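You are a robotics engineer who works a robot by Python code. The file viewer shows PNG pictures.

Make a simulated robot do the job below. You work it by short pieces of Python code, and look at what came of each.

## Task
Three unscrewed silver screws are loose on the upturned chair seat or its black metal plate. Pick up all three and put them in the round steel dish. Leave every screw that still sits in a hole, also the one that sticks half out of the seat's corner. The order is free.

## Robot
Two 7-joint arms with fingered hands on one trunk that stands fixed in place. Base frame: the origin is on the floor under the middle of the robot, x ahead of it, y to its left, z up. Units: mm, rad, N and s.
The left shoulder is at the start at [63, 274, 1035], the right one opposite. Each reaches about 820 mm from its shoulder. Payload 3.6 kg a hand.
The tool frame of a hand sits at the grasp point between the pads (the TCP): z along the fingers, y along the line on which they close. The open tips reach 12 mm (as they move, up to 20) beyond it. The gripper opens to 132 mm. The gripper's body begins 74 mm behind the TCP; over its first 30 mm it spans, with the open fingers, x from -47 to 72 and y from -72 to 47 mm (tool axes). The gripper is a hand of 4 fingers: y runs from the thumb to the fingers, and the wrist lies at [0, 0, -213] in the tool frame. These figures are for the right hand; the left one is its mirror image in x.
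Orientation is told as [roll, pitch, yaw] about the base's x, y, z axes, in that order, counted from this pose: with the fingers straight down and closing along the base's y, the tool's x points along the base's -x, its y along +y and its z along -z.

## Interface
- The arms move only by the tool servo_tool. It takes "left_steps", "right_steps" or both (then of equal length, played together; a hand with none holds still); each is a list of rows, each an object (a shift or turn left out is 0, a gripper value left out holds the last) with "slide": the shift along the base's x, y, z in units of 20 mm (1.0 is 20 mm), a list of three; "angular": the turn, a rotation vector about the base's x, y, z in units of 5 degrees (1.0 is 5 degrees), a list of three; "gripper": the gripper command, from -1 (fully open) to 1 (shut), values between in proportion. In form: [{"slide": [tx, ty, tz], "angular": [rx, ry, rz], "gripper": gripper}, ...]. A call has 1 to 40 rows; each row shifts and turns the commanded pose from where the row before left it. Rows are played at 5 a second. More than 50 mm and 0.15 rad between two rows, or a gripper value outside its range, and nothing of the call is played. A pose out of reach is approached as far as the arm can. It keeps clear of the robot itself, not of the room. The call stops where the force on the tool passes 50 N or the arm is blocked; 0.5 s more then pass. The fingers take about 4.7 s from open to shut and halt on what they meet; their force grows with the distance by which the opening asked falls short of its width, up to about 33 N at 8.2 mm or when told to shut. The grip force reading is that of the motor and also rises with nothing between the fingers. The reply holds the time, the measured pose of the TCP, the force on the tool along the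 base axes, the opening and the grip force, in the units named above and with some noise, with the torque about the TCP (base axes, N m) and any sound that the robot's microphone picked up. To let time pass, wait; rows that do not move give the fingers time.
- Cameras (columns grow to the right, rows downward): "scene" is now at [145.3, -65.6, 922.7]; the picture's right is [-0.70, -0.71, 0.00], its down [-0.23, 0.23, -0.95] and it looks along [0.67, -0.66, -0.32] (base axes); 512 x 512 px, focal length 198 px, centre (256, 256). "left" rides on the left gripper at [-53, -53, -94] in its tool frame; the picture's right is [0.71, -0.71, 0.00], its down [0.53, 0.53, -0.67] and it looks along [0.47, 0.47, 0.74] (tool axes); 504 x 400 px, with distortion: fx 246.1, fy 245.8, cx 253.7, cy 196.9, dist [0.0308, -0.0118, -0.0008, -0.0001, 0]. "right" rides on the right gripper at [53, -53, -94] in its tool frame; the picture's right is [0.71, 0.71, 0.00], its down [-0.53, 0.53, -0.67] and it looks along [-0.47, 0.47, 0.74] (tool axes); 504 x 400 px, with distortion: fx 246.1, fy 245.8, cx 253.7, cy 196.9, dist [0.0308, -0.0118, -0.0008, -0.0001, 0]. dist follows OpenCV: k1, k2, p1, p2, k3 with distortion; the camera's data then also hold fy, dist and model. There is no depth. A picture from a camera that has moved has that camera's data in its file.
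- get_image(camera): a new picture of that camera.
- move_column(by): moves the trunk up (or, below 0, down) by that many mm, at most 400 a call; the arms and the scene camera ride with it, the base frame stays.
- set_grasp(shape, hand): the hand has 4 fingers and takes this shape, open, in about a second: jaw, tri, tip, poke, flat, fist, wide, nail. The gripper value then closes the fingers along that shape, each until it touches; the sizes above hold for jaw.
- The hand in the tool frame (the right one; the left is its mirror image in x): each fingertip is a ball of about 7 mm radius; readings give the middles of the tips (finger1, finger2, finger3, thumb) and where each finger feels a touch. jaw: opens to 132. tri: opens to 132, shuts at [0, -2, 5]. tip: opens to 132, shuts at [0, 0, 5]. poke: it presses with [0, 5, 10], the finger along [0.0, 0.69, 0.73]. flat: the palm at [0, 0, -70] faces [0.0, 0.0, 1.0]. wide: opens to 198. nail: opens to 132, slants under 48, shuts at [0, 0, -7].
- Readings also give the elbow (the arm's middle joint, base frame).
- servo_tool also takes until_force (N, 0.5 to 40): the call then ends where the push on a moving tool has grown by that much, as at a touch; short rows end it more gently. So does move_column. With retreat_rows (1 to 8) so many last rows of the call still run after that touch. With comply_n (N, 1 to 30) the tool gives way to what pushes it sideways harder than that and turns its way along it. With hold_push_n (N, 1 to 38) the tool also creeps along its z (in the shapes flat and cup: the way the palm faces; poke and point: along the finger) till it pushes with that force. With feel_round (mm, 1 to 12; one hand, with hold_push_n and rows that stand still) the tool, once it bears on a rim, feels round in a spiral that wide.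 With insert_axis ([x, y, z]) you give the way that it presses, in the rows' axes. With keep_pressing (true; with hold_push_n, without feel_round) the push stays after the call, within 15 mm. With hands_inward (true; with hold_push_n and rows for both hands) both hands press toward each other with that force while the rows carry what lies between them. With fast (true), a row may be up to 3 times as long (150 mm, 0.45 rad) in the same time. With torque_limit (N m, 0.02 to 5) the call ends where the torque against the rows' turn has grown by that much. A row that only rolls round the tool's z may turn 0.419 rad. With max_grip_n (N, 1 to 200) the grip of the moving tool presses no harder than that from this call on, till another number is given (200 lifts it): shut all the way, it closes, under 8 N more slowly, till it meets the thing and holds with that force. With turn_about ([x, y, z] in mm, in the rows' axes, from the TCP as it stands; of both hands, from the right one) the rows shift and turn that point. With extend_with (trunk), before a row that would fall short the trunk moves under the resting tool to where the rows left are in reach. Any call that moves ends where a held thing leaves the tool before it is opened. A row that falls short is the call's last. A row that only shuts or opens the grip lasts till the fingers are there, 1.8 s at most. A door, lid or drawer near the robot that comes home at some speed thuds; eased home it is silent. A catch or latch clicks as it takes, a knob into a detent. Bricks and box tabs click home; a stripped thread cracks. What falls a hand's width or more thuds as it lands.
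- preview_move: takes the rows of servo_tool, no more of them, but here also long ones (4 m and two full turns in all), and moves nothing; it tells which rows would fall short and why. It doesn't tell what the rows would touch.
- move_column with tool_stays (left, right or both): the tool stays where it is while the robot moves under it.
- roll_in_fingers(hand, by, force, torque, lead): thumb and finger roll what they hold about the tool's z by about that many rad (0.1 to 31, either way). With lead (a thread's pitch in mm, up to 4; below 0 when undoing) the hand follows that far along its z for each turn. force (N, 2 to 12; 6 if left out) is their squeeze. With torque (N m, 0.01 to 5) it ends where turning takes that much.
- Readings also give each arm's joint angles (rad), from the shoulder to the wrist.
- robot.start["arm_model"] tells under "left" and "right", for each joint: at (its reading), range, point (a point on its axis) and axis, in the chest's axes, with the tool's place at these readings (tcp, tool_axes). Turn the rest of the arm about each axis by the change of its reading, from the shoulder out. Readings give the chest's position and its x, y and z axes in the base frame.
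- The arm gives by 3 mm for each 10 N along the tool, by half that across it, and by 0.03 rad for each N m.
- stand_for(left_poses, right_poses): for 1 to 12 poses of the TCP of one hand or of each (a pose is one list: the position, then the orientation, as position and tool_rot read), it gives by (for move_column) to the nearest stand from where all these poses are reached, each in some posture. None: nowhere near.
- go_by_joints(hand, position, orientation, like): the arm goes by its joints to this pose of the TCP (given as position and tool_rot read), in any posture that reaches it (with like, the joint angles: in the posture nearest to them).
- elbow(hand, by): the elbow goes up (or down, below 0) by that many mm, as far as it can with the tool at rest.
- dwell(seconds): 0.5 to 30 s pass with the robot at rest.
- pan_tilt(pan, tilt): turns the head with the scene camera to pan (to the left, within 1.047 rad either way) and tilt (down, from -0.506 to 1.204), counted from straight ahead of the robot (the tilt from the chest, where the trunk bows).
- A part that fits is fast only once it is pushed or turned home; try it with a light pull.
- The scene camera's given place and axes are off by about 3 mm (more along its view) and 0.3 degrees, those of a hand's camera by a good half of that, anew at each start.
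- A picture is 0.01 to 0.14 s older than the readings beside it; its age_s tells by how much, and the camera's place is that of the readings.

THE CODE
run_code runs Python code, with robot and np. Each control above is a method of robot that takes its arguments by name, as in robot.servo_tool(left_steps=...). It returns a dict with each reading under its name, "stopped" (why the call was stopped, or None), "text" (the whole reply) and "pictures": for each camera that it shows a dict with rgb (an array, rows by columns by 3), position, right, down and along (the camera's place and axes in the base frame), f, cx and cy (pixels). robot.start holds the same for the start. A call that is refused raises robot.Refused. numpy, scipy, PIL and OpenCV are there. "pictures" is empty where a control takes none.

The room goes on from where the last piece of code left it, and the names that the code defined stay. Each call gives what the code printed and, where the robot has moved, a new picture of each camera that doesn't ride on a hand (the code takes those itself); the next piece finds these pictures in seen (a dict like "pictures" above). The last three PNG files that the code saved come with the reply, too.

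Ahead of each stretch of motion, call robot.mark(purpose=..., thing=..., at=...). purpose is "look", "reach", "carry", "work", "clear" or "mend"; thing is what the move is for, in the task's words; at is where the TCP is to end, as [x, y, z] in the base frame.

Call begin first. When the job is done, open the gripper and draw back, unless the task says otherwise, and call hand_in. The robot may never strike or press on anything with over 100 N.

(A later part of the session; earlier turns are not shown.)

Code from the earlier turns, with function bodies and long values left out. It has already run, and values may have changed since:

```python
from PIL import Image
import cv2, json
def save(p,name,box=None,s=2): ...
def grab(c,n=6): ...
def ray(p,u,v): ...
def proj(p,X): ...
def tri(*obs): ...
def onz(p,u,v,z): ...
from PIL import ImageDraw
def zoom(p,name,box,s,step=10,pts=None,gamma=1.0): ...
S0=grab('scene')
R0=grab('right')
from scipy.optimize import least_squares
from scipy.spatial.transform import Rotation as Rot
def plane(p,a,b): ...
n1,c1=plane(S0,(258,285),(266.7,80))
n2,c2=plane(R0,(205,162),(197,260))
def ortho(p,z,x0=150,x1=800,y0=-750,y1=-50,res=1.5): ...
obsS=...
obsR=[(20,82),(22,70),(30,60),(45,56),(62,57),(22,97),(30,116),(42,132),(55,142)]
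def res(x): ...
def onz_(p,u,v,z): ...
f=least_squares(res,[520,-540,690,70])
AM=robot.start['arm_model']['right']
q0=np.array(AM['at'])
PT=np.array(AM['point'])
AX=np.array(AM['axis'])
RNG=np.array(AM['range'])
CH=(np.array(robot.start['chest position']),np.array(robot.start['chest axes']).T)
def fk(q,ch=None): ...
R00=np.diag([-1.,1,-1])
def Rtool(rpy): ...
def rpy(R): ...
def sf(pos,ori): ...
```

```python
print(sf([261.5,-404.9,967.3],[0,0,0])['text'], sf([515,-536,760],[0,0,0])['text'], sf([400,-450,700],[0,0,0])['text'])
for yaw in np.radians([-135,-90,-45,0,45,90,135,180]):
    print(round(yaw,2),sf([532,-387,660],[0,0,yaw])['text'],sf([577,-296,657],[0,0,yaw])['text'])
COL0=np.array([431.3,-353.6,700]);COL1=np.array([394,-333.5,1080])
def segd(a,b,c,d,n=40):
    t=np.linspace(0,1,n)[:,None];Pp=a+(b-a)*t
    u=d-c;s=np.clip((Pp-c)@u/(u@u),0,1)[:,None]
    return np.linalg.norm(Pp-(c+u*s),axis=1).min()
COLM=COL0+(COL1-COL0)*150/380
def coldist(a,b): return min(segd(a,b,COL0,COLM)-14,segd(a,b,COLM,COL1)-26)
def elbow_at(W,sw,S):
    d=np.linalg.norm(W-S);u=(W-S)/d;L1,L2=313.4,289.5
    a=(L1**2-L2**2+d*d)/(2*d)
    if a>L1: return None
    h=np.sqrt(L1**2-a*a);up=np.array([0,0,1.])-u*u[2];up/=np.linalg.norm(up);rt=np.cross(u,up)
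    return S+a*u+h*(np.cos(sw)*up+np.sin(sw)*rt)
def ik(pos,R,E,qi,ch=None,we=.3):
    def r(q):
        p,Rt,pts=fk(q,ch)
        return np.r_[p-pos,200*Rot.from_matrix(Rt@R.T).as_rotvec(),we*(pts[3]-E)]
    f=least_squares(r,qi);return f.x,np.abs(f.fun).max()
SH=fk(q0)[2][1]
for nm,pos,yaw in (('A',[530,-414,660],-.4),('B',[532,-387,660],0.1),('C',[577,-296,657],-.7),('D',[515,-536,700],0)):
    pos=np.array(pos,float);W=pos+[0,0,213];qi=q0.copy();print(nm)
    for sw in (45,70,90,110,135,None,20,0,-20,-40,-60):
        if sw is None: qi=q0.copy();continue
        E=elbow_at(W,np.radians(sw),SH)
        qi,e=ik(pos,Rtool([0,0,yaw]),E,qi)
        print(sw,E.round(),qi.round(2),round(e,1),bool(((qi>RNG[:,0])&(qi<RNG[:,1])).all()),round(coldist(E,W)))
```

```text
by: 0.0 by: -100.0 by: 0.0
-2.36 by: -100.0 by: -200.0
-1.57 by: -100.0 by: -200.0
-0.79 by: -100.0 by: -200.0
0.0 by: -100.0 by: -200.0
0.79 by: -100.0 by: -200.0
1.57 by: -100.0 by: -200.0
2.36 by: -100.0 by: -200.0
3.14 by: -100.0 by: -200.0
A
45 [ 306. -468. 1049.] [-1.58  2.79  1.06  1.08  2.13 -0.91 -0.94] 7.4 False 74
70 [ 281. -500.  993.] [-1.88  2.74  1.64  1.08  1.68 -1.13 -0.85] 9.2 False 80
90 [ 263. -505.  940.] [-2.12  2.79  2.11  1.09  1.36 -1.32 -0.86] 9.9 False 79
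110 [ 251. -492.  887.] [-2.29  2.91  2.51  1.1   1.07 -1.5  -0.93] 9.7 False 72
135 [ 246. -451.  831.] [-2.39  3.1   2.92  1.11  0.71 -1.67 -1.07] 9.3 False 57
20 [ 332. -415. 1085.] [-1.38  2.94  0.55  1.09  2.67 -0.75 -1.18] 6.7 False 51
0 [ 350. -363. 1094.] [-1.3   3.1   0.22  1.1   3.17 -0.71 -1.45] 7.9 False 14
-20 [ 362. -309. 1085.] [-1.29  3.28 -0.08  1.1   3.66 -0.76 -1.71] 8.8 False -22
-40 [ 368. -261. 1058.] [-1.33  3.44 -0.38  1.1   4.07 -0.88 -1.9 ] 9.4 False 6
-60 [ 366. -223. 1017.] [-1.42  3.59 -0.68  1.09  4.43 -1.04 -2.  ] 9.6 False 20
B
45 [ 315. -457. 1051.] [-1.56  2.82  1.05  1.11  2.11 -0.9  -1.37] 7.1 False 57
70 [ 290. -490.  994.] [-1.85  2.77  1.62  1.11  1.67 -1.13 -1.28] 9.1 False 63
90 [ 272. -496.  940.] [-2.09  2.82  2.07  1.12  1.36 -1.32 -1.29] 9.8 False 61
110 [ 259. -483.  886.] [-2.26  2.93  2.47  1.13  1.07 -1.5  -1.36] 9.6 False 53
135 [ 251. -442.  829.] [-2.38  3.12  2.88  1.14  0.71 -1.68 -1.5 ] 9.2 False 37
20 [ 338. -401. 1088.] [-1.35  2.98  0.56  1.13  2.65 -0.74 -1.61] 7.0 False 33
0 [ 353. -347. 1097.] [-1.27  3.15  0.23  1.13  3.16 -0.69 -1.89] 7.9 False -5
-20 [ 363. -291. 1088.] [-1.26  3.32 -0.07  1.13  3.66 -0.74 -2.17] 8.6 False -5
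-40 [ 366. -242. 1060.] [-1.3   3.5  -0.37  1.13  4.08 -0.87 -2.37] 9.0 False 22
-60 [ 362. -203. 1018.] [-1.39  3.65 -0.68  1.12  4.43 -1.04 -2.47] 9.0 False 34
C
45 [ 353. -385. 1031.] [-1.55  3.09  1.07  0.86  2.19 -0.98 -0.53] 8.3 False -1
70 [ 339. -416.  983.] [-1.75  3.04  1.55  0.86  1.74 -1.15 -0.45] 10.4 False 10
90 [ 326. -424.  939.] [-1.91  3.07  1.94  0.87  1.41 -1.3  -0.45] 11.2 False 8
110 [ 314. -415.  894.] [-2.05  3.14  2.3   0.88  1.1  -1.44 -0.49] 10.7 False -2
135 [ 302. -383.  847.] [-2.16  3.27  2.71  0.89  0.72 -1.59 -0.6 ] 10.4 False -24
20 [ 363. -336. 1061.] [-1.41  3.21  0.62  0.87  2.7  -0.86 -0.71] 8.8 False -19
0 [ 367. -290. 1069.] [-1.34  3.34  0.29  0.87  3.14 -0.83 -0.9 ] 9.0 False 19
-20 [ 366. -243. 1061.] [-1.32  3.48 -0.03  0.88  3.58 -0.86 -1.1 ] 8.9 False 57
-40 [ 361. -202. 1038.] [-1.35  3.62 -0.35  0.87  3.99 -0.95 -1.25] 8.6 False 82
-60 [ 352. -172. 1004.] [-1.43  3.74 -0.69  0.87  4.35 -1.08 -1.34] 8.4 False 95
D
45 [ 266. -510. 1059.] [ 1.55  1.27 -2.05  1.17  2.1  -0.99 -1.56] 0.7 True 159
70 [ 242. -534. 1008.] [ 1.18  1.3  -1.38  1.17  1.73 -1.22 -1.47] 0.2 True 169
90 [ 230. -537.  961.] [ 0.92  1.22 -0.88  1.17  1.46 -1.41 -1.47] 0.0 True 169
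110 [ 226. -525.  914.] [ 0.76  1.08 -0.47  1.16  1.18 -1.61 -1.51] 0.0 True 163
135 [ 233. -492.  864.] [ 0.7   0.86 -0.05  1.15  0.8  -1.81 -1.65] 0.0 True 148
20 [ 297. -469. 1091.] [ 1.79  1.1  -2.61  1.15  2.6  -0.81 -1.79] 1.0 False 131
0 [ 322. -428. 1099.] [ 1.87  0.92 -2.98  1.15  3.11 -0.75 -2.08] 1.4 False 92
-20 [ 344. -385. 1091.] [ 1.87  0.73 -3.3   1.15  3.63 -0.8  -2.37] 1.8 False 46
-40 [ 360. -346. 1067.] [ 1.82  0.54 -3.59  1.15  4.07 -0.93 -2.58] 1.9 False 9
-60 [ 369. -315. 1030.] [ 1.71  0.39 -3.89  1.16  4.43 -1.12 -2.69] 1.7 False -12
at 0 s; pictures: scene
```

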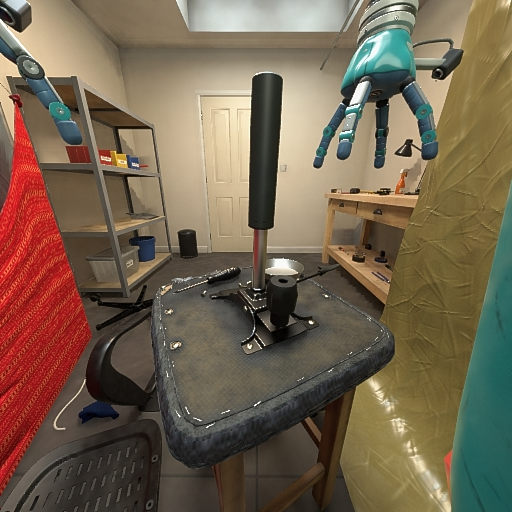

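```python
QS=np.array([0.92,1.22,-0.88,1.17,1.46,-1.41,-1.47])
for nm,pos,yaw in (('A',[530,-414,660],-.4),('B',[532,-387,660],0.1),('C',[577,-296,657],-.7)):
    pos=np.array(pos,float);W=pos+[0,0,213];qi=QS.copy();print(nm)
    for sw in (45,70,90,110,135,180,225,250,270,None,20,0,-20,-40,-60):
        if sw is None: qi=QS.copy();continue
        E=elbow_at(W,np.radians(sw),SH)
        qi,e=ik(pos,Rtool([0,0,yaw]),E,qi)
        print(sw,E.round(),qi.round(2),round(e,1),bool(((qi>RNG[:,0])&(qi<RNG[:,1])).all()),round(coldist(E,W)))
def rows_between(p0,R0_,p1,R1):
    return {'slide':list((np.array(p1)-p0)/20),'angular':list(np.degrees(Rot.from_matrix(R1@R0_.T).as_rotvec())/5)}
p0=np.array(robot.start['right_position'])
wp=[p0,[330,-520,900],[500,-520,800],[532,-387,720],[532,-387,660],[577,-296,657]]
rows=[rows_between(np.array(a,float),np.eye(3),b,np.eye(3)) for a,b in zip(wp[:-1],wp[1:])]
print(robot.preview_move(right_steps=rows))
```

```text
A
45 [ 306. -468. 1049.] [ 1.59  1.08 -2.08  1.32  1.99 -0.87 -0.8 ] 0.8 True 74
70 [ 281. -500.  993.] [ 1.25  1.13 -1.49  1.33  1.63 -1.14 -0.72] 0.3 True 80
90 [ 263. -505.  940.] [ 1.    1.07 -1.03  1.32  1.38 -1.36 -0.74] 0.0 True 79
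110 [ 251. -492.  887.] [ 0.81  0.93 -0.63  1.31  1.13 -1.56 -0.81] 0.0 True 72
135 [ 246. -451.  831.] [ 0.7   0.7  -0.22  1.31  0.77 -1.79 -0.97] 0.0 True 57
180 [ 264. -339.  786.] [ 0.74  0.25  0.43  1.31 -0.01 -1.98 -1.45] 0.0 True 13
225 [ 308. -233.  831.] [ 1.05 -0.08  1.13  1.32 -0.76 -1.79 -1.93] 0.1 True -7
250 [ 334. -202.  887.] [ 1.31 -0.13  1.58  1.33 -1.1  -1.57 -2.09] 0.4 True 12
270 [ 351. -197.  940.] [ 1.51 -0.09  1.94  1.32 -1.35 -1.36 -2.17] 0.8 True 20
20 [ 332. -415. 1085.] [ 1.81  0.89 -2.58  1.31  2.52 -0.65 -1.06] 1.3 False 51
0 [ 350. -363. 1094.] [ 1.9   0.7  -2.92  1.3   3.11 -0.58 -1.44] 1.9 False 14
-20 [ 362. -309. 1085.] [ 1.91  0.48 -3.23  1.3   3.72 -0.64 -1.83] 2.2 False -22
-40 [ 368. -261. 1058.] [ 1.86  0.27 -3.52  1.3   4.19 -0.81 -2.07] 2.1 False 6
-60 [ 366. -223. 1017.] [ 1.76  0.09 -3.83  1.31  4.53 -1.03 -2.17] 1.7 False 20
B
45 [ 315. -457. 1051.] [ 1.61  1.03 -2.09  1.35  1.97 -0.86 -1.23] 0.8 True 57
70 [ 290. -490.  994.] [ 1.29  1.1  -1.52  1.36  1.62 -1.13 -1.15] 0.3 True 63
90 [ 272. -496.  940.] [ 1.03  1.04 -1.07  1.35  1.38 -1.36 -1.17] 0.1 True 61
110 [ 259. -483.  886.] [ 0.84  0.9  -0.67  1.34  1.13 -1.57 -1.24] 0.0 True 53
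135 [ 251. -442.  829.] [ 0.72  0.67 -0.26  1.33  0.77 -1.8  -1.4 ] 0.0 True 37
180 [ 264. -326.  782.] [ 0.74  0.21  0.38  1.34 -0.   -1.99 -1.89] 0.0 True -4
225 [ 302. -216.  829.] [ 1.05 -0.14  1.1   1.35 -0.76 -1.8  -2.38] 0.1 True 10
250 [ 327. -183.  886.] [ 1.31 -0.2   1.56  1.36 -1.1  -1.57 -2.55] 0.3 True 27
270 [ 345. -177.  940.] [ 1.53 -0.16  1.94  1.35 -1.34 -1.36 -2.63] 0.8 True 35
20 [ 338. -401. 1088.] [ 1.83  0.85 -2.58  1.34  2.5  -0.63 -1.49] 1.4 False 33
0 [ 353. -347. 1097.] [ 1.92  0.65 -2.91  1.33  3.11 -0.56 -1.89] 2.0 False -5
-20 [ 363. -291. 1088.] [ 1.93  0.43 -3.22  1.33  3.74 -0.62 -2.3 ] 2.3 False -5
-40 [ 366. -242. 1060.] [ 1.89  0.22 -3.51  1.33  4.21 -0.8  -2.54] 2.2 False 22
-60 [ 362. -203. 1018.] [ 1.78  0.03 -3.82  1.34  4.55 -1.02 -2.64] 1.7 False 34
C
45 [ 353. -385. 1031.] [ 1.62  0.77 -2.06  1.14  2.06 -0.92 -0.37] 1.0 True -1
70 [ 339. -416.  983.] [ 1.39  0.82 -1.58  1.14  1.67 -1.16 -0.29] 0.6 True 10
90 [ 326. -424.  939.] [ 1.2   0.79 -1.2   1.14  1.4  -1.35 -0.29] 0.3 True 8
110 [ 314. -415.  894.] [ 1.05  0.7  -0.84  1.13  1.13 -1.53 -0.35] 0.1 True -2
135 [ 302. -383.  847.] [ 0.92  0.52 -0.43  1.13  0.76 -1.73 -0.49] 0.0 True -24
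180 [ 294. -287.  808.] [ 0.88  0.13  0.25  1.12 -0.   -1.89 -0.9 ] 0.0 True 30
225 [ 308. -192.  847.] [ 1.11 -0.19  1.    1.14 -0.75 -1.73 -1.31] 0.2 True 78
250 [ 322. -161.  894.] [ 1.34 -0.27  1.48  1.14 -1.1  -1.54 -1.45] 0.5 True 93
270 [ 335. -153.  939.] [ 1.54 -0.24  1.88  1.14 -1.37 -1.35 -1.52] 0.9 True 98
20 [ 363. -336. 1061.] [ 1.8   0.61 -2.51  1.12  2.58 -0.74 -0.6 ] 1.7 True -19
0 [ 367. -290. 1069.] [ 1.88  0.44 -2.85  1.12  3.11 -0.68 -0.9 ] 2.0 False 19
-20 [ 366. -243. 1061.] [ 1.9   0.26 -3.17  1.12  3.66 -0.74 -1.2 ] 2.1 False 57
-40 [ 361. -202. 1038.] [ 1.87  0.07 -3.5   1.12  4.12 -0.87 -1.41] 1.9 False 82
-60 [ 352. -172. 1004.] [ 1.77 -0.09 -3.84  1.13  4.48 -1.06 -1.51] 1.5 False 95
{'stopped': None, 'text': 'every row is in reach\nright fingertips at the last pose, as now bent (base frame): [[504.0, -297.0, 653.0], [576.0, -225.0, 653.0], [648.0, -297.0, 653.0], [576.0, -370.0, 653.0]]', 'every row is in reach': '', 'right fingertips at the last pose, as now bent (base frame)': [[504.0, -297.0, 653.0], [576.0, -225.0, 653.0], [648.0, -297.0, 653.0], [576.0, -370.0, 653.0]], 'pictures': {}}
at 0 s; pictures: scene
```

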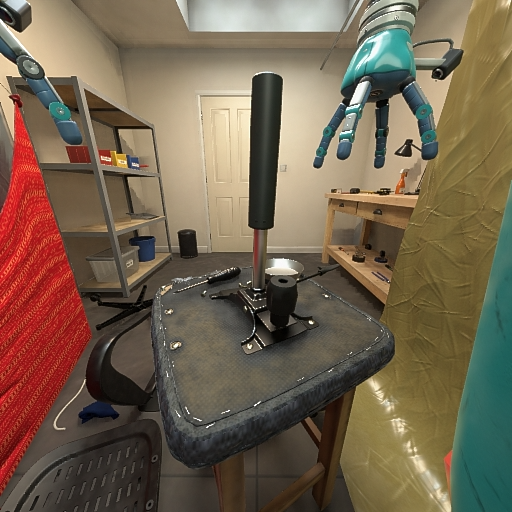

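```python
robot.mark(purpose='reach',thing='loose silver screw',at=[530,-414,660])
r=robot.set_grasp(shape='nail',hand='right')
print(r['text'])
R1=grab('right');S1=grab('scene')
save(R1,'r.png');save(S1,'s.png',(270,0,512,200),4)
```

```text
time_s: 0.9
left_position: [418.3, -23.5, 972.9]
left_tool_rot: [-0.001, 0.0, -0.001]
left_contact_force: [-0.4, 0.1, 0.0]
left_wrist_torque: [-0.01, -0.02, 0.01]
left_finger_gap: 131.8
left_finger_force: 0.1
left_shape: jaw
left_fingertips: [[-72.7, -0.7, 4.0], [-0.2, 73.0, 5.9], [72.7, 0.1, 4.7], [0.4, -73.1, 5.2]]
left_joint angles: [1.998, 0.464, -1.227, 1.452, -1.23, 1.691, -0.12]
left_elbow: [356.4, 256.4, 1142.8]
right_position: [261.5, -405.0, 966.8]
right_tool_rot: [0.001, 0.001, 0.0]
right_contact_force: [0.1, 0.8, -0.3]
right_wrist_torque: [0.0, -0.04, 0.01]
right_finger_gap: 132.0
right_finger_force: 0.1
right_shape: nail
right_fingertips: [[94.4, 0.0, -8.6], [-0.5, 72.4, 5.2], [-95.7, -0.1, -7.8], [0.0, -72.0, 4.7]]
right_joint angles: [0.901, 2.313, -0.51, 2.334, 2.283, -1.447, -1.059]
right_elbow: [-2.2, -527.4, 1197.9]
trunk travel left (down, up): [-287.0, 388.0]
chest position: [22.7, 0.3, 1009.6]
chest axes: [[0.9944, -0.0002, -0.1057], [0.0002, 1.0, 0.0], [0.1057, -0.0001, 0.9944]]
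head pan, tilt: [-0.778, 0.33]
at 1 s; pictures: scene, r.png, s.png
```

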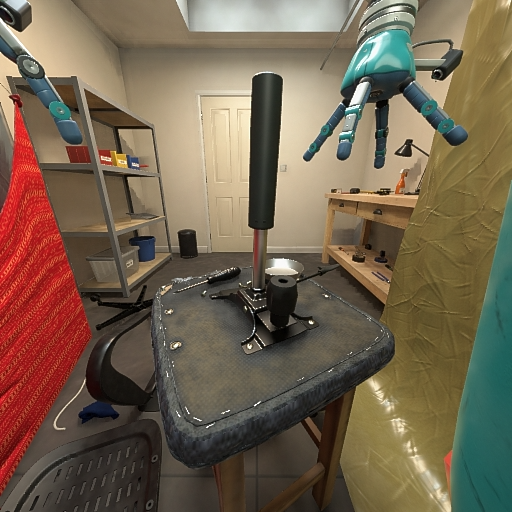

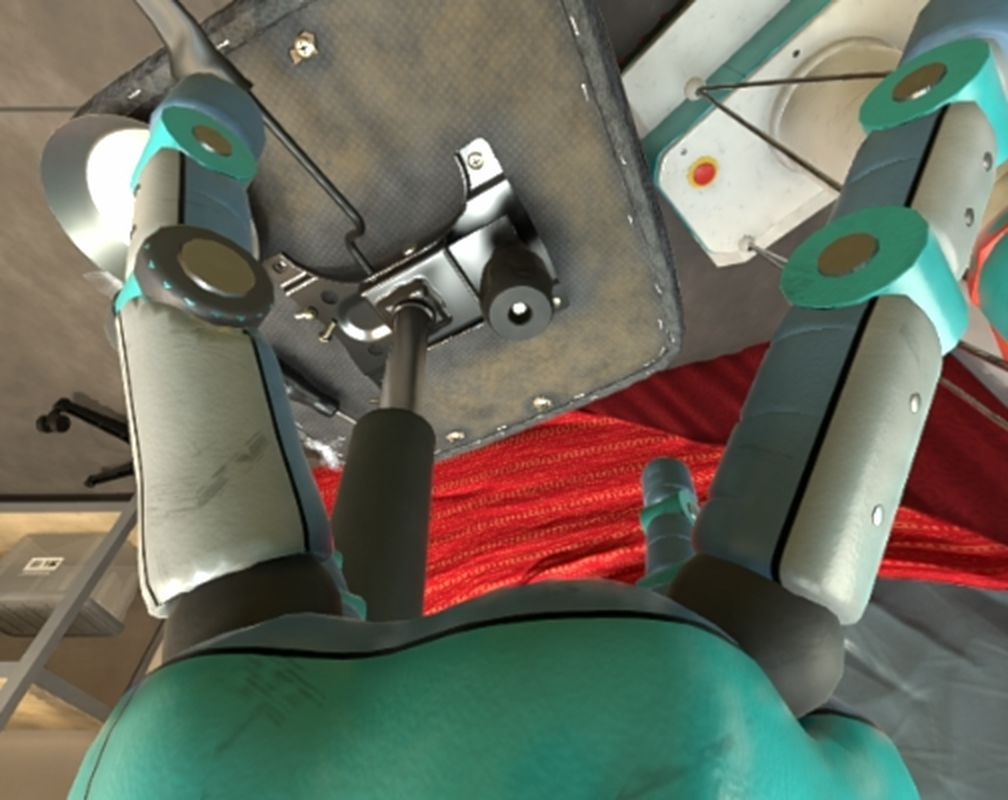

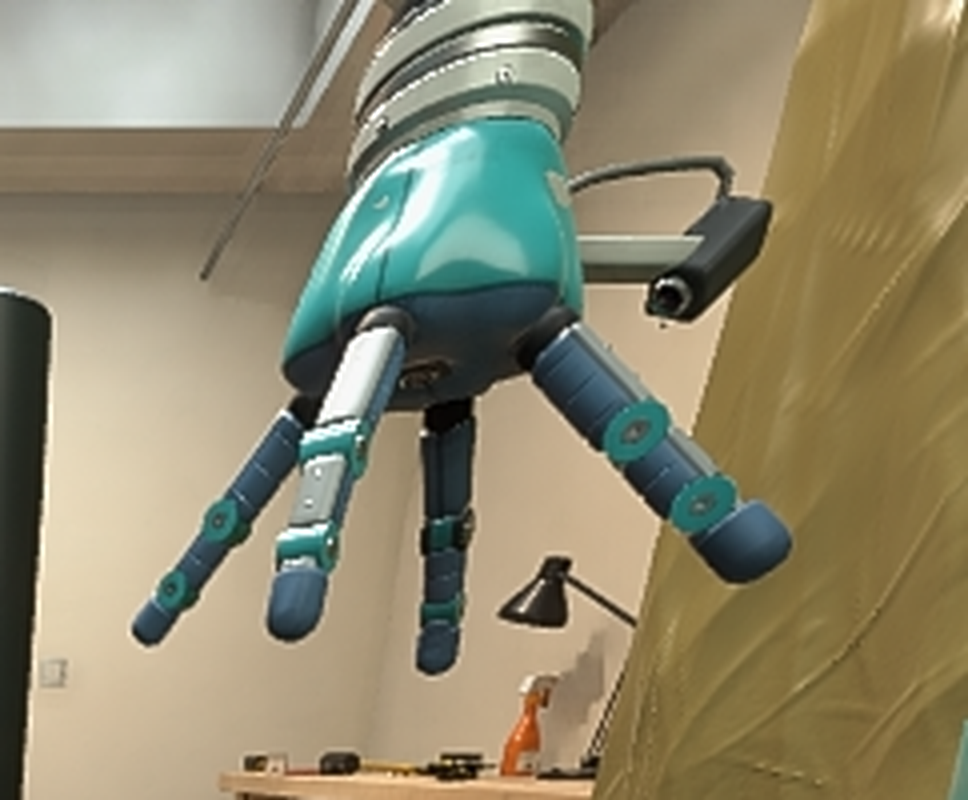

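```python
p0=np.array(r['right_position'])
def pv(target):
    wp=[p0,[400,-450,900],target]
    rows=[rows_between(np.array(a,float),np.eye(3),b,np.eye(3)) for a,b in zip(wp[:-1],wp[1:])]
    t=robot.preview_move(right_steps=rows)['text']
    return ' / '.join(l for l in t.split('\n') if 'fingertips' not in l)
for t in ([640,-280,800],[660,-280,800],[680,-280,800],[660,-280,660],[680,-280,660],[700,-280,600],[720,-280,560],[750,-280,520],[800,-280,520]):
    print(t,pv(t))
```

```text
[640, -280, 800] every row is in reach
[660, -280, 800] every row is in reach
[680, -280, 800] right hand would fall short: row 2 (row 2: the arm is stretched; short by 14.0 mm and 0.0 rad; the last pose is in reach with the trunk moved by -100.0 mm; with extend_with the robot looks for a place from which the rows are in reach)
[660, -280, 660] right hand would fall short: row 2 (row 2: the arm is stretched; short by 13.0 mm and 0.0 rad; the last pose is in reach with the trunk moved by -150.0 mm; with extend_with the robot looks for a place from which the rows are in reach)
[680, -280, 660] right hand would fall short: row 2 (row 2: the arm is stretched; short by 37.0 mm and 0.0 rad; the last pose is in reach with the trunk moved by -100.0 mm; with extend_with the robot looks for a place from which the rows are in reach)
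[700, -280, 600] right hand would fall short: row 2 (row 2: the arm is stretched; short by 80.0 mm and 0.0 rad; the last pose is in reach with the trunk moved by -150.0 mm; with extend_with the robot looks for a place from which the rows are in reach)
[720, -280, 560] right hand would fall short: row 2 (row 2: the arm is stretched; short by 120.0 mm and 0.0 rad; the last pose is in reach with the trunk moved by -250.0 mm; with extend_with the robot looks for a place from which the rows are in reach)
[750, -280, 520] right hand would fall short: row 2 (row 2: the arm is stretched; short by 170.0 mm and 0.0 rad; no clear posture reaches the last pose from here; with extend_with the robot looks for a place from which the rows are in reach)
[800, -280, 520] right hand would fall short: row 2 (row 2: the arm is stretched; short by 221.0 mm and 0.0 rad; no clear posture reaches the last pose from here; with extend_with the robot looks for a place from which the rows are in reach)
at 1 s; pictures: scene
```

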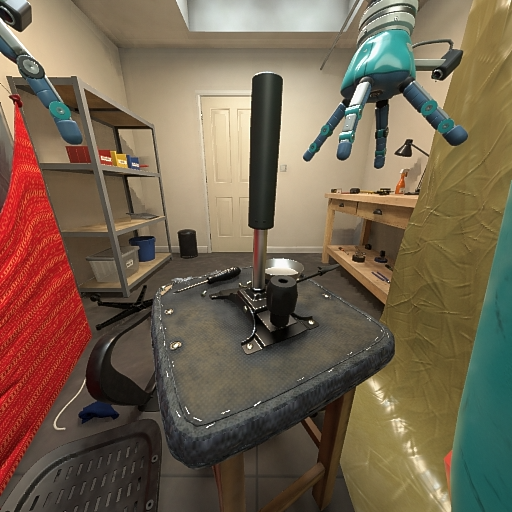

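```python
from scipy.interpolate import CubicSpline
from scipy.spatial.transform import Slerp
ST={'r':r}
def gv(w): return float(1-2*w/132)
def cur():
    r=ST['r'];return np.array(r['right_position'],float),Rtool(r['right_tool_rot'])
def path_rows(wps,R1=None,grip=None,vmax=32,start=None,nmin=3,rot_win=(0,1),grip_at=0):
    p,R=start or cur()
    W=np.array([p]+[np.array(w,float) for w in wps])
    s=np.r_[0,np.cumsum(np.maximum(np.linalg.norm(np.diff(W,axis=0),axis=1),1e-3))]
    cs=CubicSpline(s,W,bc_type='natural')
    ss=np.linspace(0,s[-1],400);PP=cs(ss);al=np.r_[0,np.cumsum(np.linalg.norm(np.diff(PP,axis=0),axis=1))]
    rv=Rot.from_matrix((R if R1 is None else R1)@R.T).as_rotvec()
    n=int(max(nmin,np.ceil(al[-1]*1.5/vmax),np.ceil(np.linalg.norm(rv)*1.5/0.11/(rot_win[1]-rot_win[0]))));n=min(n,40)
    t=np.linspace(0,1,n+1);e=3*t**2-2*t**3
    Q=cs(np.interp(e*al[-1],al,ss))
    tr=np.clip((t-rot_win[0])/(rot_win[1]-rot_win[0]),0,1);er=3*tr**2-2*tr**3
    rows=[]
    for i in range(n):
        row={'slide':((Q[i+1]-Q[i])/20).tolist(),'angular':(np.degrees(rv*(er[i+1]-er[i]))/5).tolist()}
        if grip is not None and i>=grip_at*n: row['gripper']=grip
        rows.append(row)
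    return rows
def show(r):
    ST['r']=r
    print('\n'.join(l for l in r['text'].split('\n') if not l.startswith('left_')))
    ch=(np.array(r['chest position']),np.array(r['chest axes']).T);ST['ch']=ch
    p,R,pts=fk(np.array(r['right_joint angles']),ch)
    S,E,W=pts[1],pts[3],pts[5];u=(W-S)/np.linalg.norm(W-S);up=np.array([0,0,1.])-u*u[2];up/=np.linalg.norm(up)
    print('stopped',r['stopped'],'shoulder',S.round(),'swivel',round(np.degrees(np.arctan2((E-S)@np.cross(u,up),(E-S)@up))),'forearm axis to column skin',round(coldist(E,W)))
rows=path_rows([[375,-482,905],[510,-470,800]],R1=Rtool([0,0,0]),grip=gv(28),vmax=28)
print(len(rows))
show(robot.servo_tool(right_steps=rows))
R2=grab('right');S2=grab('scene')
save(R2,'r.png');save(S2,'s.png',(180,60,512,340),3)
```

```text
18
time_s: 5.6
right_position: [508.9, -471.5, 802.4]
right_tool_rot: [0.001, 0.001, 0.0]
right_contact_force: [0.2, -0.1, -0.5]
right_wrist_torque: [0.02, 0.0, 0.03]
right_finger_gap: 28.8
right_finger_force: 0.0
right_shape: nail
right_fingertips: [[96.4, -0.2, -8.6], [0.3, 21.0, -6.5], [-96.1, -0.4, -9.4], [0.0, -21.9, -7.4]]
right_joint angles: [0.974, 1.262, -0.677, 1.45, 1.438, -1.698, -1.222]
right_elbow: [229.5, -540.1, 986.5]
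right joints allow a turn about the tool's z of: [4.189, -1.745]
trunk travel left (down, up): [-287.0, 388.0]
chest position: [22.9, 0.3, 1009.6]
chest axes: [[0.9944, -0.0001, -0.1059], [0.0001, 1.0, 0.0], [0.1059, -0.0001, 0.9944]]
head pan, tilt: [-0.778, 0.33]
stopped None shoulder [  59. -280. 1016.] swivel 100 forearm axis to column skin 129
at 6 s; pictures: scene, r.png, s.png
```

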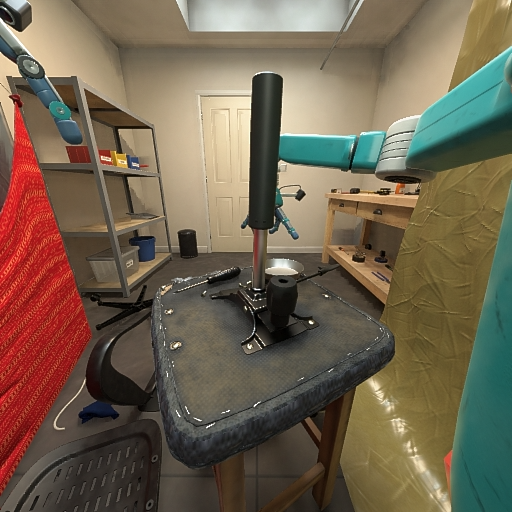

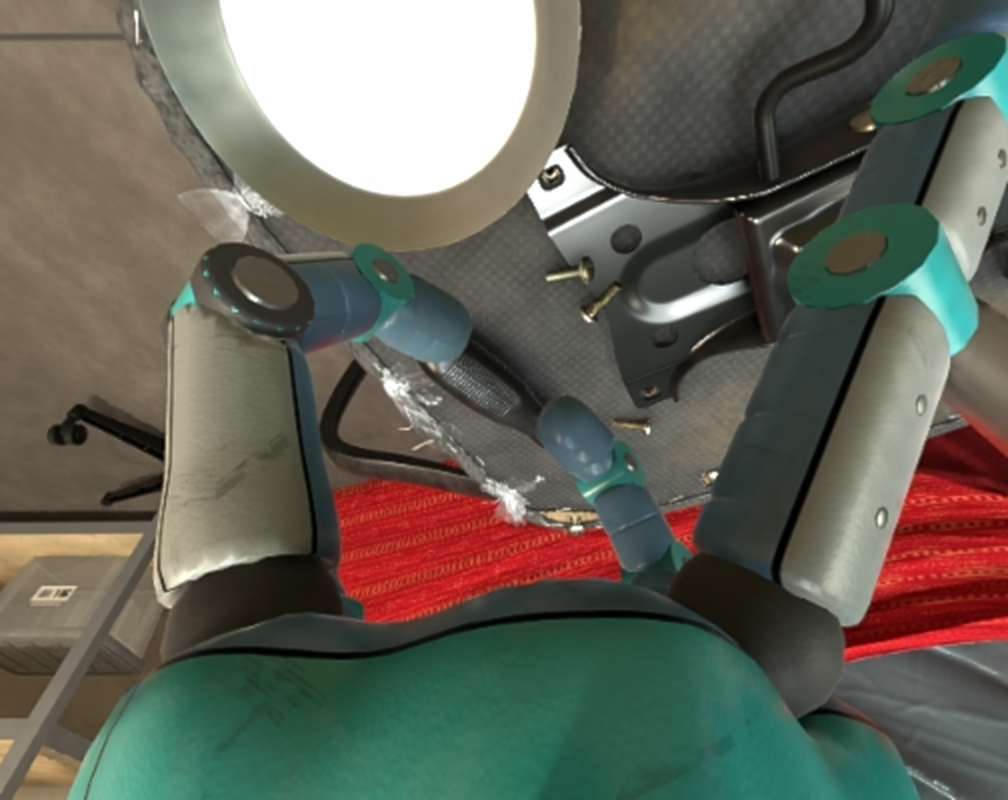

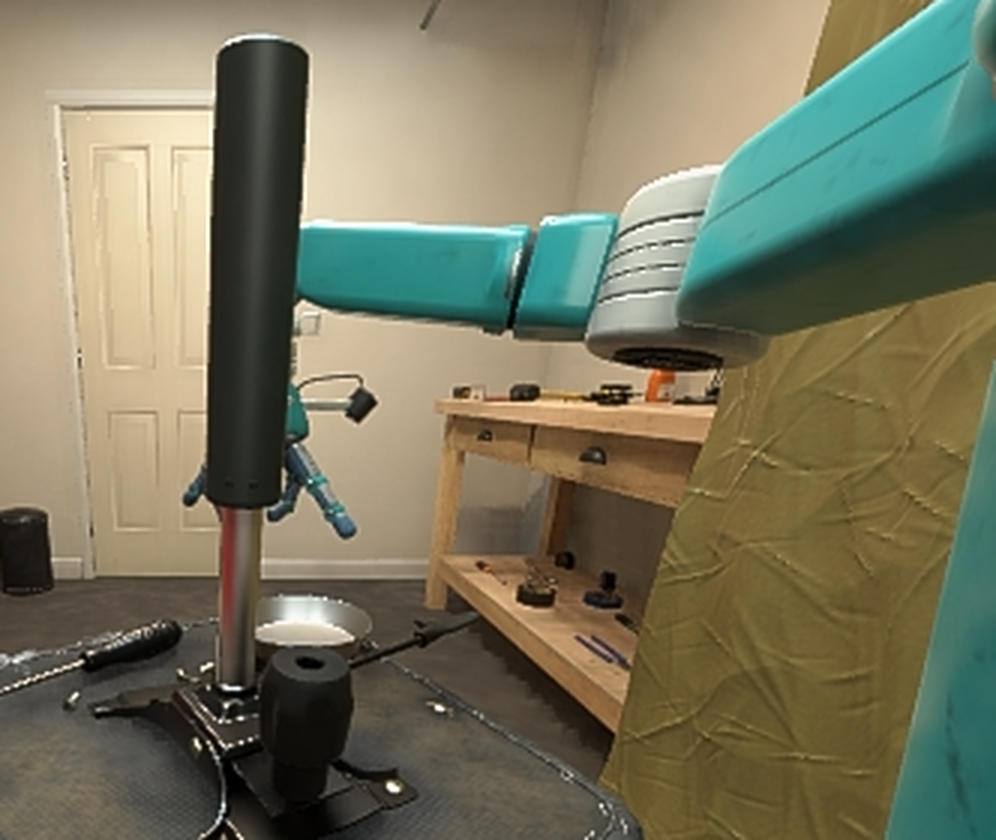

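```python
zoom(R2,'r.png',(255,105,345,185),12,step=5,gamma=.7)
zoom(R2,'r2.png',(285,175,355,235),14,step=5,gamma=.7)
ortho(R2,657,400,700,-580,-200,3).save('o1.png')
print({k:v for k,v in R2.items() if k!='rgb'})
```

```text
{'position': array([ 456.2, -523.1,  896.5]), 'right': array([-0.7071,  0.7072,  0.0008]), 'down': array([0.5266, 0.5259, 0.6679]), 'along': array([ 0.4719,  0.4727, -0.7442]), 'f': 246.1, 'cx': 253.7, 'cy': 196.9, 'fy': 245.8, 'dist': array([ 0.0308, -0.0118, -0.0008, -0.0001,  0.    ]), 'model': 'radial', 'age_s': 0.023}
at 6 s; pictures: r.png, r2.png, o1.png
```

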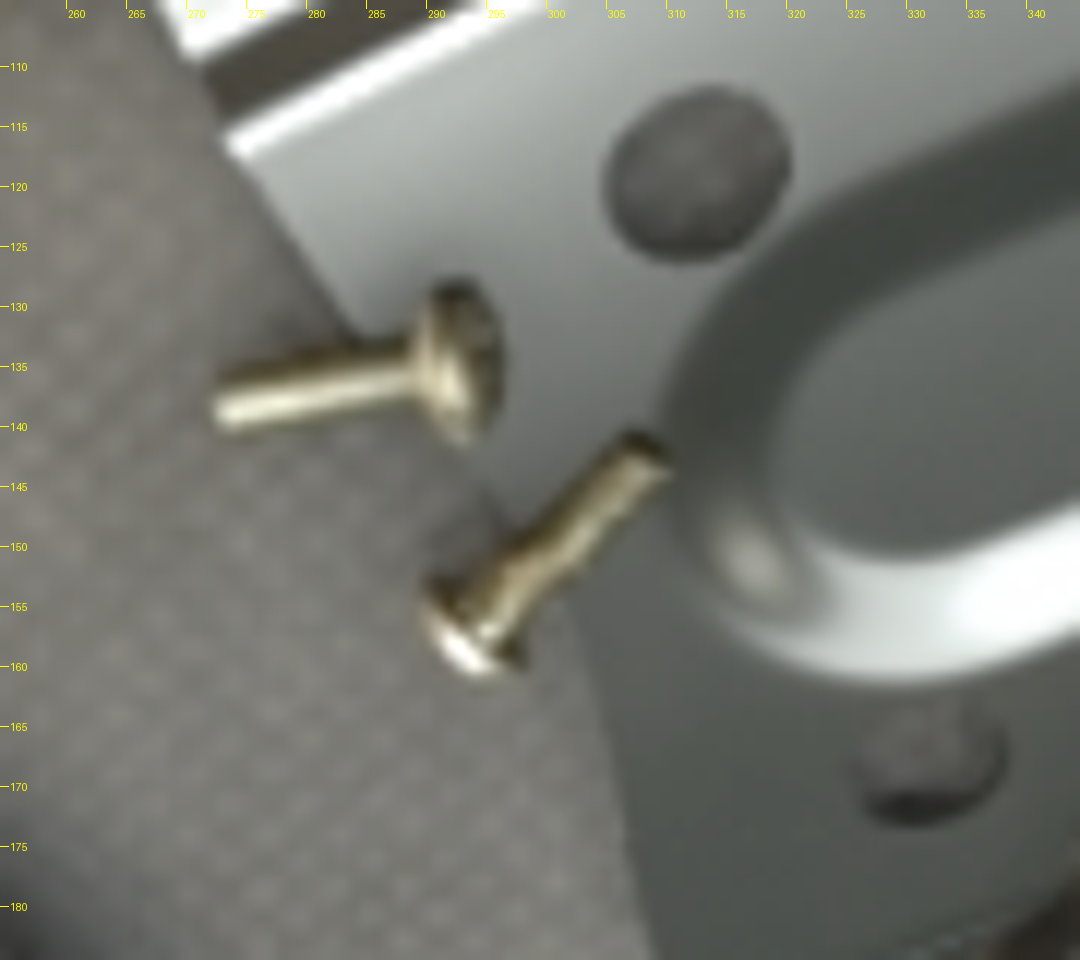

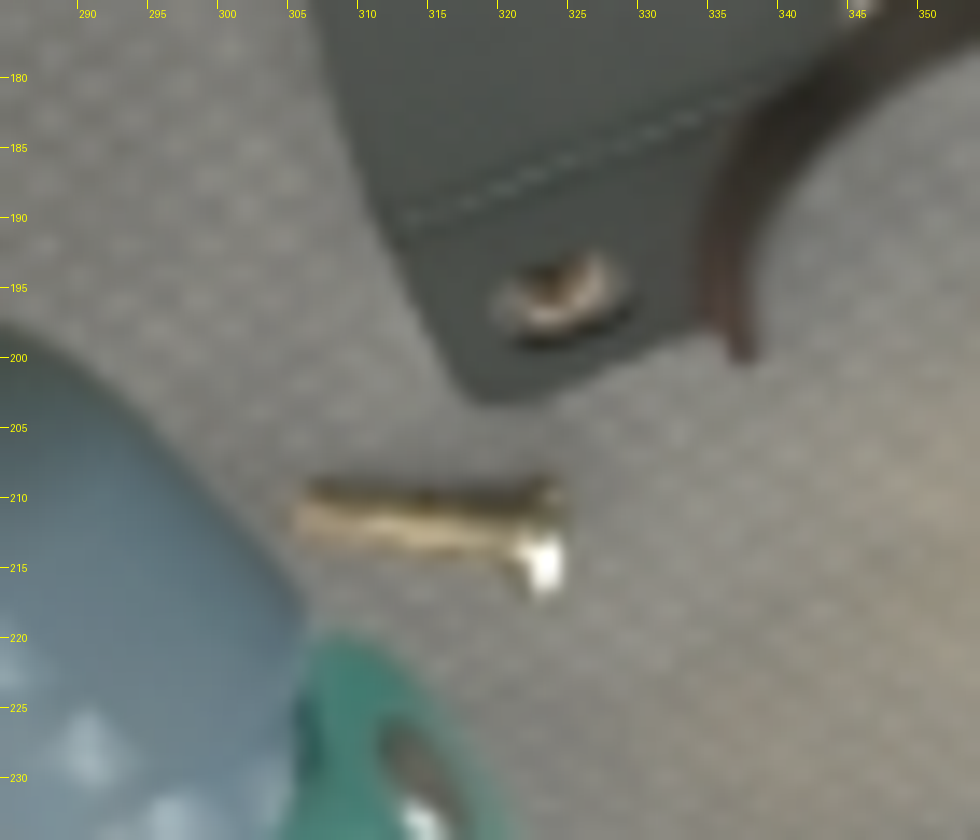

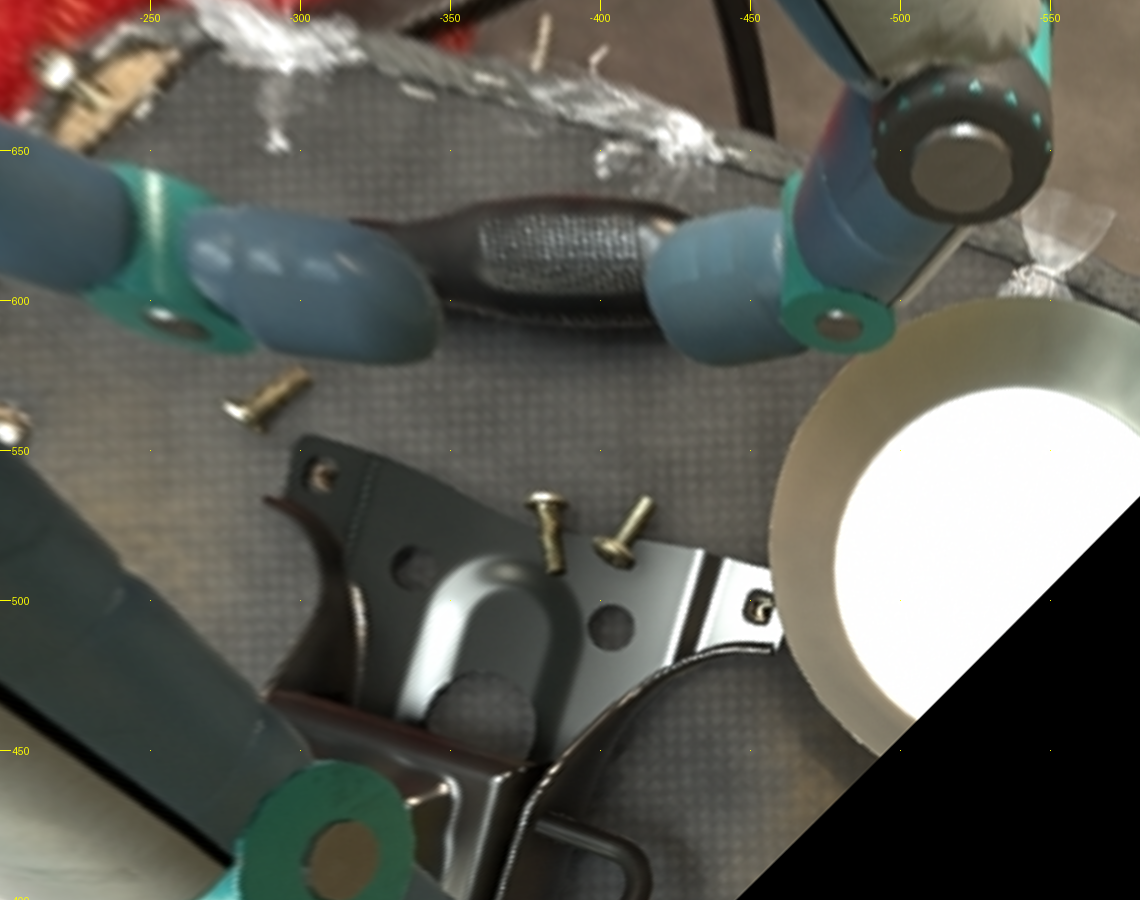

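```python
pairs={'holeR':((164.4,147.8),(312.6,119)),'holeL':((187,173.7),(331.7,167.7)),
'Ahead':((155.6,155.8),(292.5,134.6)),'Atip':((147,157.3),(272.7,137.7)),
'Bhead':((162,167.4),(294,157)),'Btip':((166.8,159.8),(308.2,142.3)),
'tabR':((139.2,132.6),(275.7,88.5)),'Ctip':((185,199.7),(306,211)),
'leverbend':((174,117.5),(383,50))}
for k,(a,b) in pairs.items(): print(k,tri((R0,*a),(R2,*b)))
print('C head S',tri((S0,202.7,294.3),(R2,323.4,212.8)),'C tip S',tri((S0,205,291),(R2,306,211)))
print('B head S',tri((S0,239.5,284.3),(R2,294,157)))
print('tab L S',tri((S0,213,296),(R2,324.3,195.5)))
print('seat screw S',tri((S0,168.3,311),(R2,356.5,239)),tri((R0,227.5,217.5),(R2,356.5,239)))
# fingertip projection check
p,R=cur()
tips=[p+R@np.array(t) for t in ST['r']['right_fingertips']]
print(proj(R2,tips))
zoom(R2,'r.png',(170,100,350,280),5,pts=proj(R2,tips))
a=ortho(R0,660,470,620,-480,-260,4);b=ortho(R2,660,470,620,-480,-260,4)
im=Image.new('RGB',(a.width,a.height*2));im.paste(a,(0,0));im.paste(b,(0,a.height));im.save('o1.png')
```

```text
holeR (array([ 489.4, -408.1,  665.6]), [0.0, 0.0])
holeL (array([ 508.3, -345.9,  666.7]), [0.2, 0.2])
Ahead (array([ 512.8, -411.1,  669.7]), [0.0, 0.0])
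Atip (array([ 530.9, -420.2,  664.6]), [0.2, 0.2])
Bhead (array([ 528.6, -388.7,  668.6]), [0.2, 0.2])
Btip (array([ 507.4, -391.6,  667.7]), [0.1, 0.1])
tabR (array([ 496.3, -454.5,  662.3]), [0.3, 0.3])
Ctip (array([ 572.5, -307.4,  663.6]), [0.2, 0.2])
leverbend (array([ 417.6, -427.2,  686. ]), [2.2, 2.2])
C head S (array([ 560.6, -284.5,  662.2]), [2.2, 2.2]) C tip S (array([ 577. , -300.9,  658.9]), [2.3, 2.3])
B head S (array([ 531.9, -384.8,  665.5]), [2.5, 2.5])
tab L S (array([ 544. , -304.5,  655.9]), [2.3, 2.3])
seat screw S (array([ 559.7, -194.6,  656.2]), [1.4, 1.4]) (array([ 557. , -199.5,  657.4]), [1.0, 1.0])
[[504.44634006  -1.14217132]
 [281.86526733 211.30818077]
 [144.94963276 273.32099887]
 [214.76303473 162.26201323]]
at 6 s; pictures: r.png, o1.png
```

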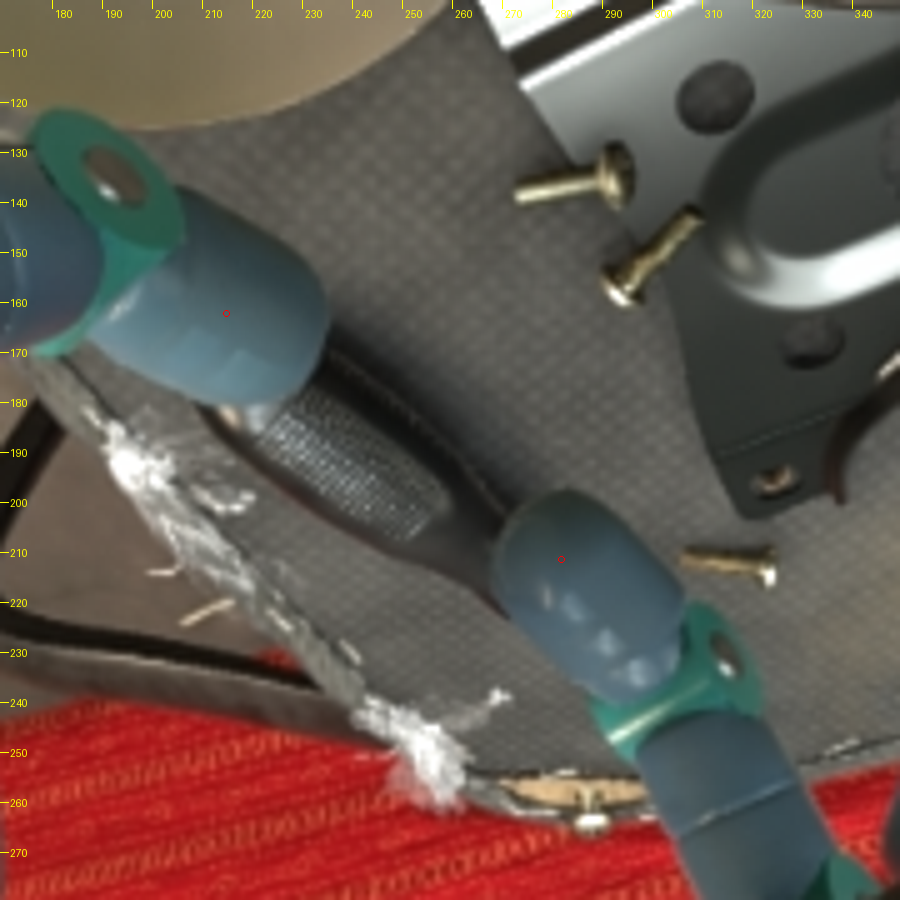

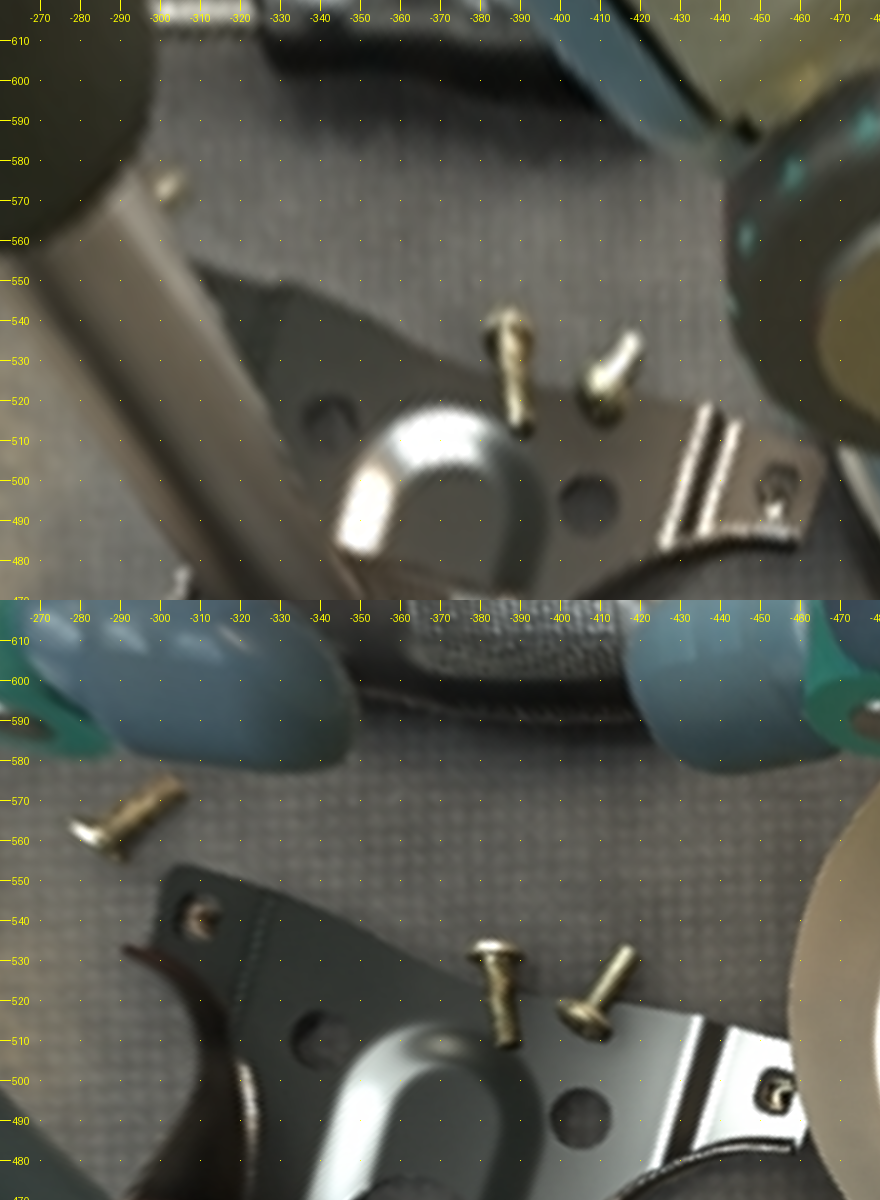

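```python
def grab(c,n=6):
    ims=[];ps=[]
    for i in range(n):
        p=robot.get_image(camera=c)['pictures'][c]
        ims.append(p['rgb'].astype(np.float32));ps.append(p)
    p=dict(p); p['rgb']=np.clip(np.mean(ims,0),0,255).astype(np.uint8)
    for k in ('position','right','down','along'): p[k]=np.mean([q[k] for q in ps],0)
    p['sd']=np.std([q['position'] for q in ps],0)
    return p
R2b=grab('right');print(R2b['position'],R2b['sd'],R2['position'])
robot.mark(purpose='reach',thing='loose silver screw at the plate edge',at=[527,-388,671])
show(robot.set_grasp(shape='tip',hand='right'))
R3=grab('right');S3=grab('scene')
print(R3['position'])
zoom(R3,'r.png',(160,0,504,290),3,step=20,gamma=.7)
zoom(R3,'r2.png',(185,150,345,260),6,step=10,gamma=.7)
zoom(R0,'r3.png',(110,40,230,150),8,step=10,gamma=.7)
```

```text
[ 456.2 -523.1  896.5] [0. 0. 0.] [ 456.2 -523.1  896.5]
time_s: 6.5
right_position: [508.8, -471.6, 802.3]
right_tool_rot: [0.001, 0.001, 0.0]
right_contact_force: [0.3, 0.3, 0.1]
right_wrist_torque: [0.01, 0.06, 0.05]
right_finger_gap: 128.9
right_finger_force: 0.2
right_shape: tip
right_fingertips: [[96.4, -0.2, -8.6], [0.0, 71.5, 6.6], [-96.1, -0.4, -9.4], [-0.1, -70.9, 6.0]]
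right_joint angles: [0.974, 1.262, -0.677, 1.45, 1.438, -1.698, -1.222]
right_elbow: [229.5, -540.1, 986.5]
trunk travel left (down, up): [-287.0, 388.0]
chest position: [23.0, 0.2, 1009.6]
chest axes: [[0.9944, -0.0001, -0.106], [0.0001, 1.0, 0.0001], [0.106, -0.0001, 0.9944]]
head pan, tilt: [-0.778, 0.33]
stopped None shoulder [  60. -280. 1016.] swivel 100 forearm axis to column skin 129
[ 456.2 -523.2  896.4]
at 7 s; pictures: scene, r.png, r2.png, r3.png
```

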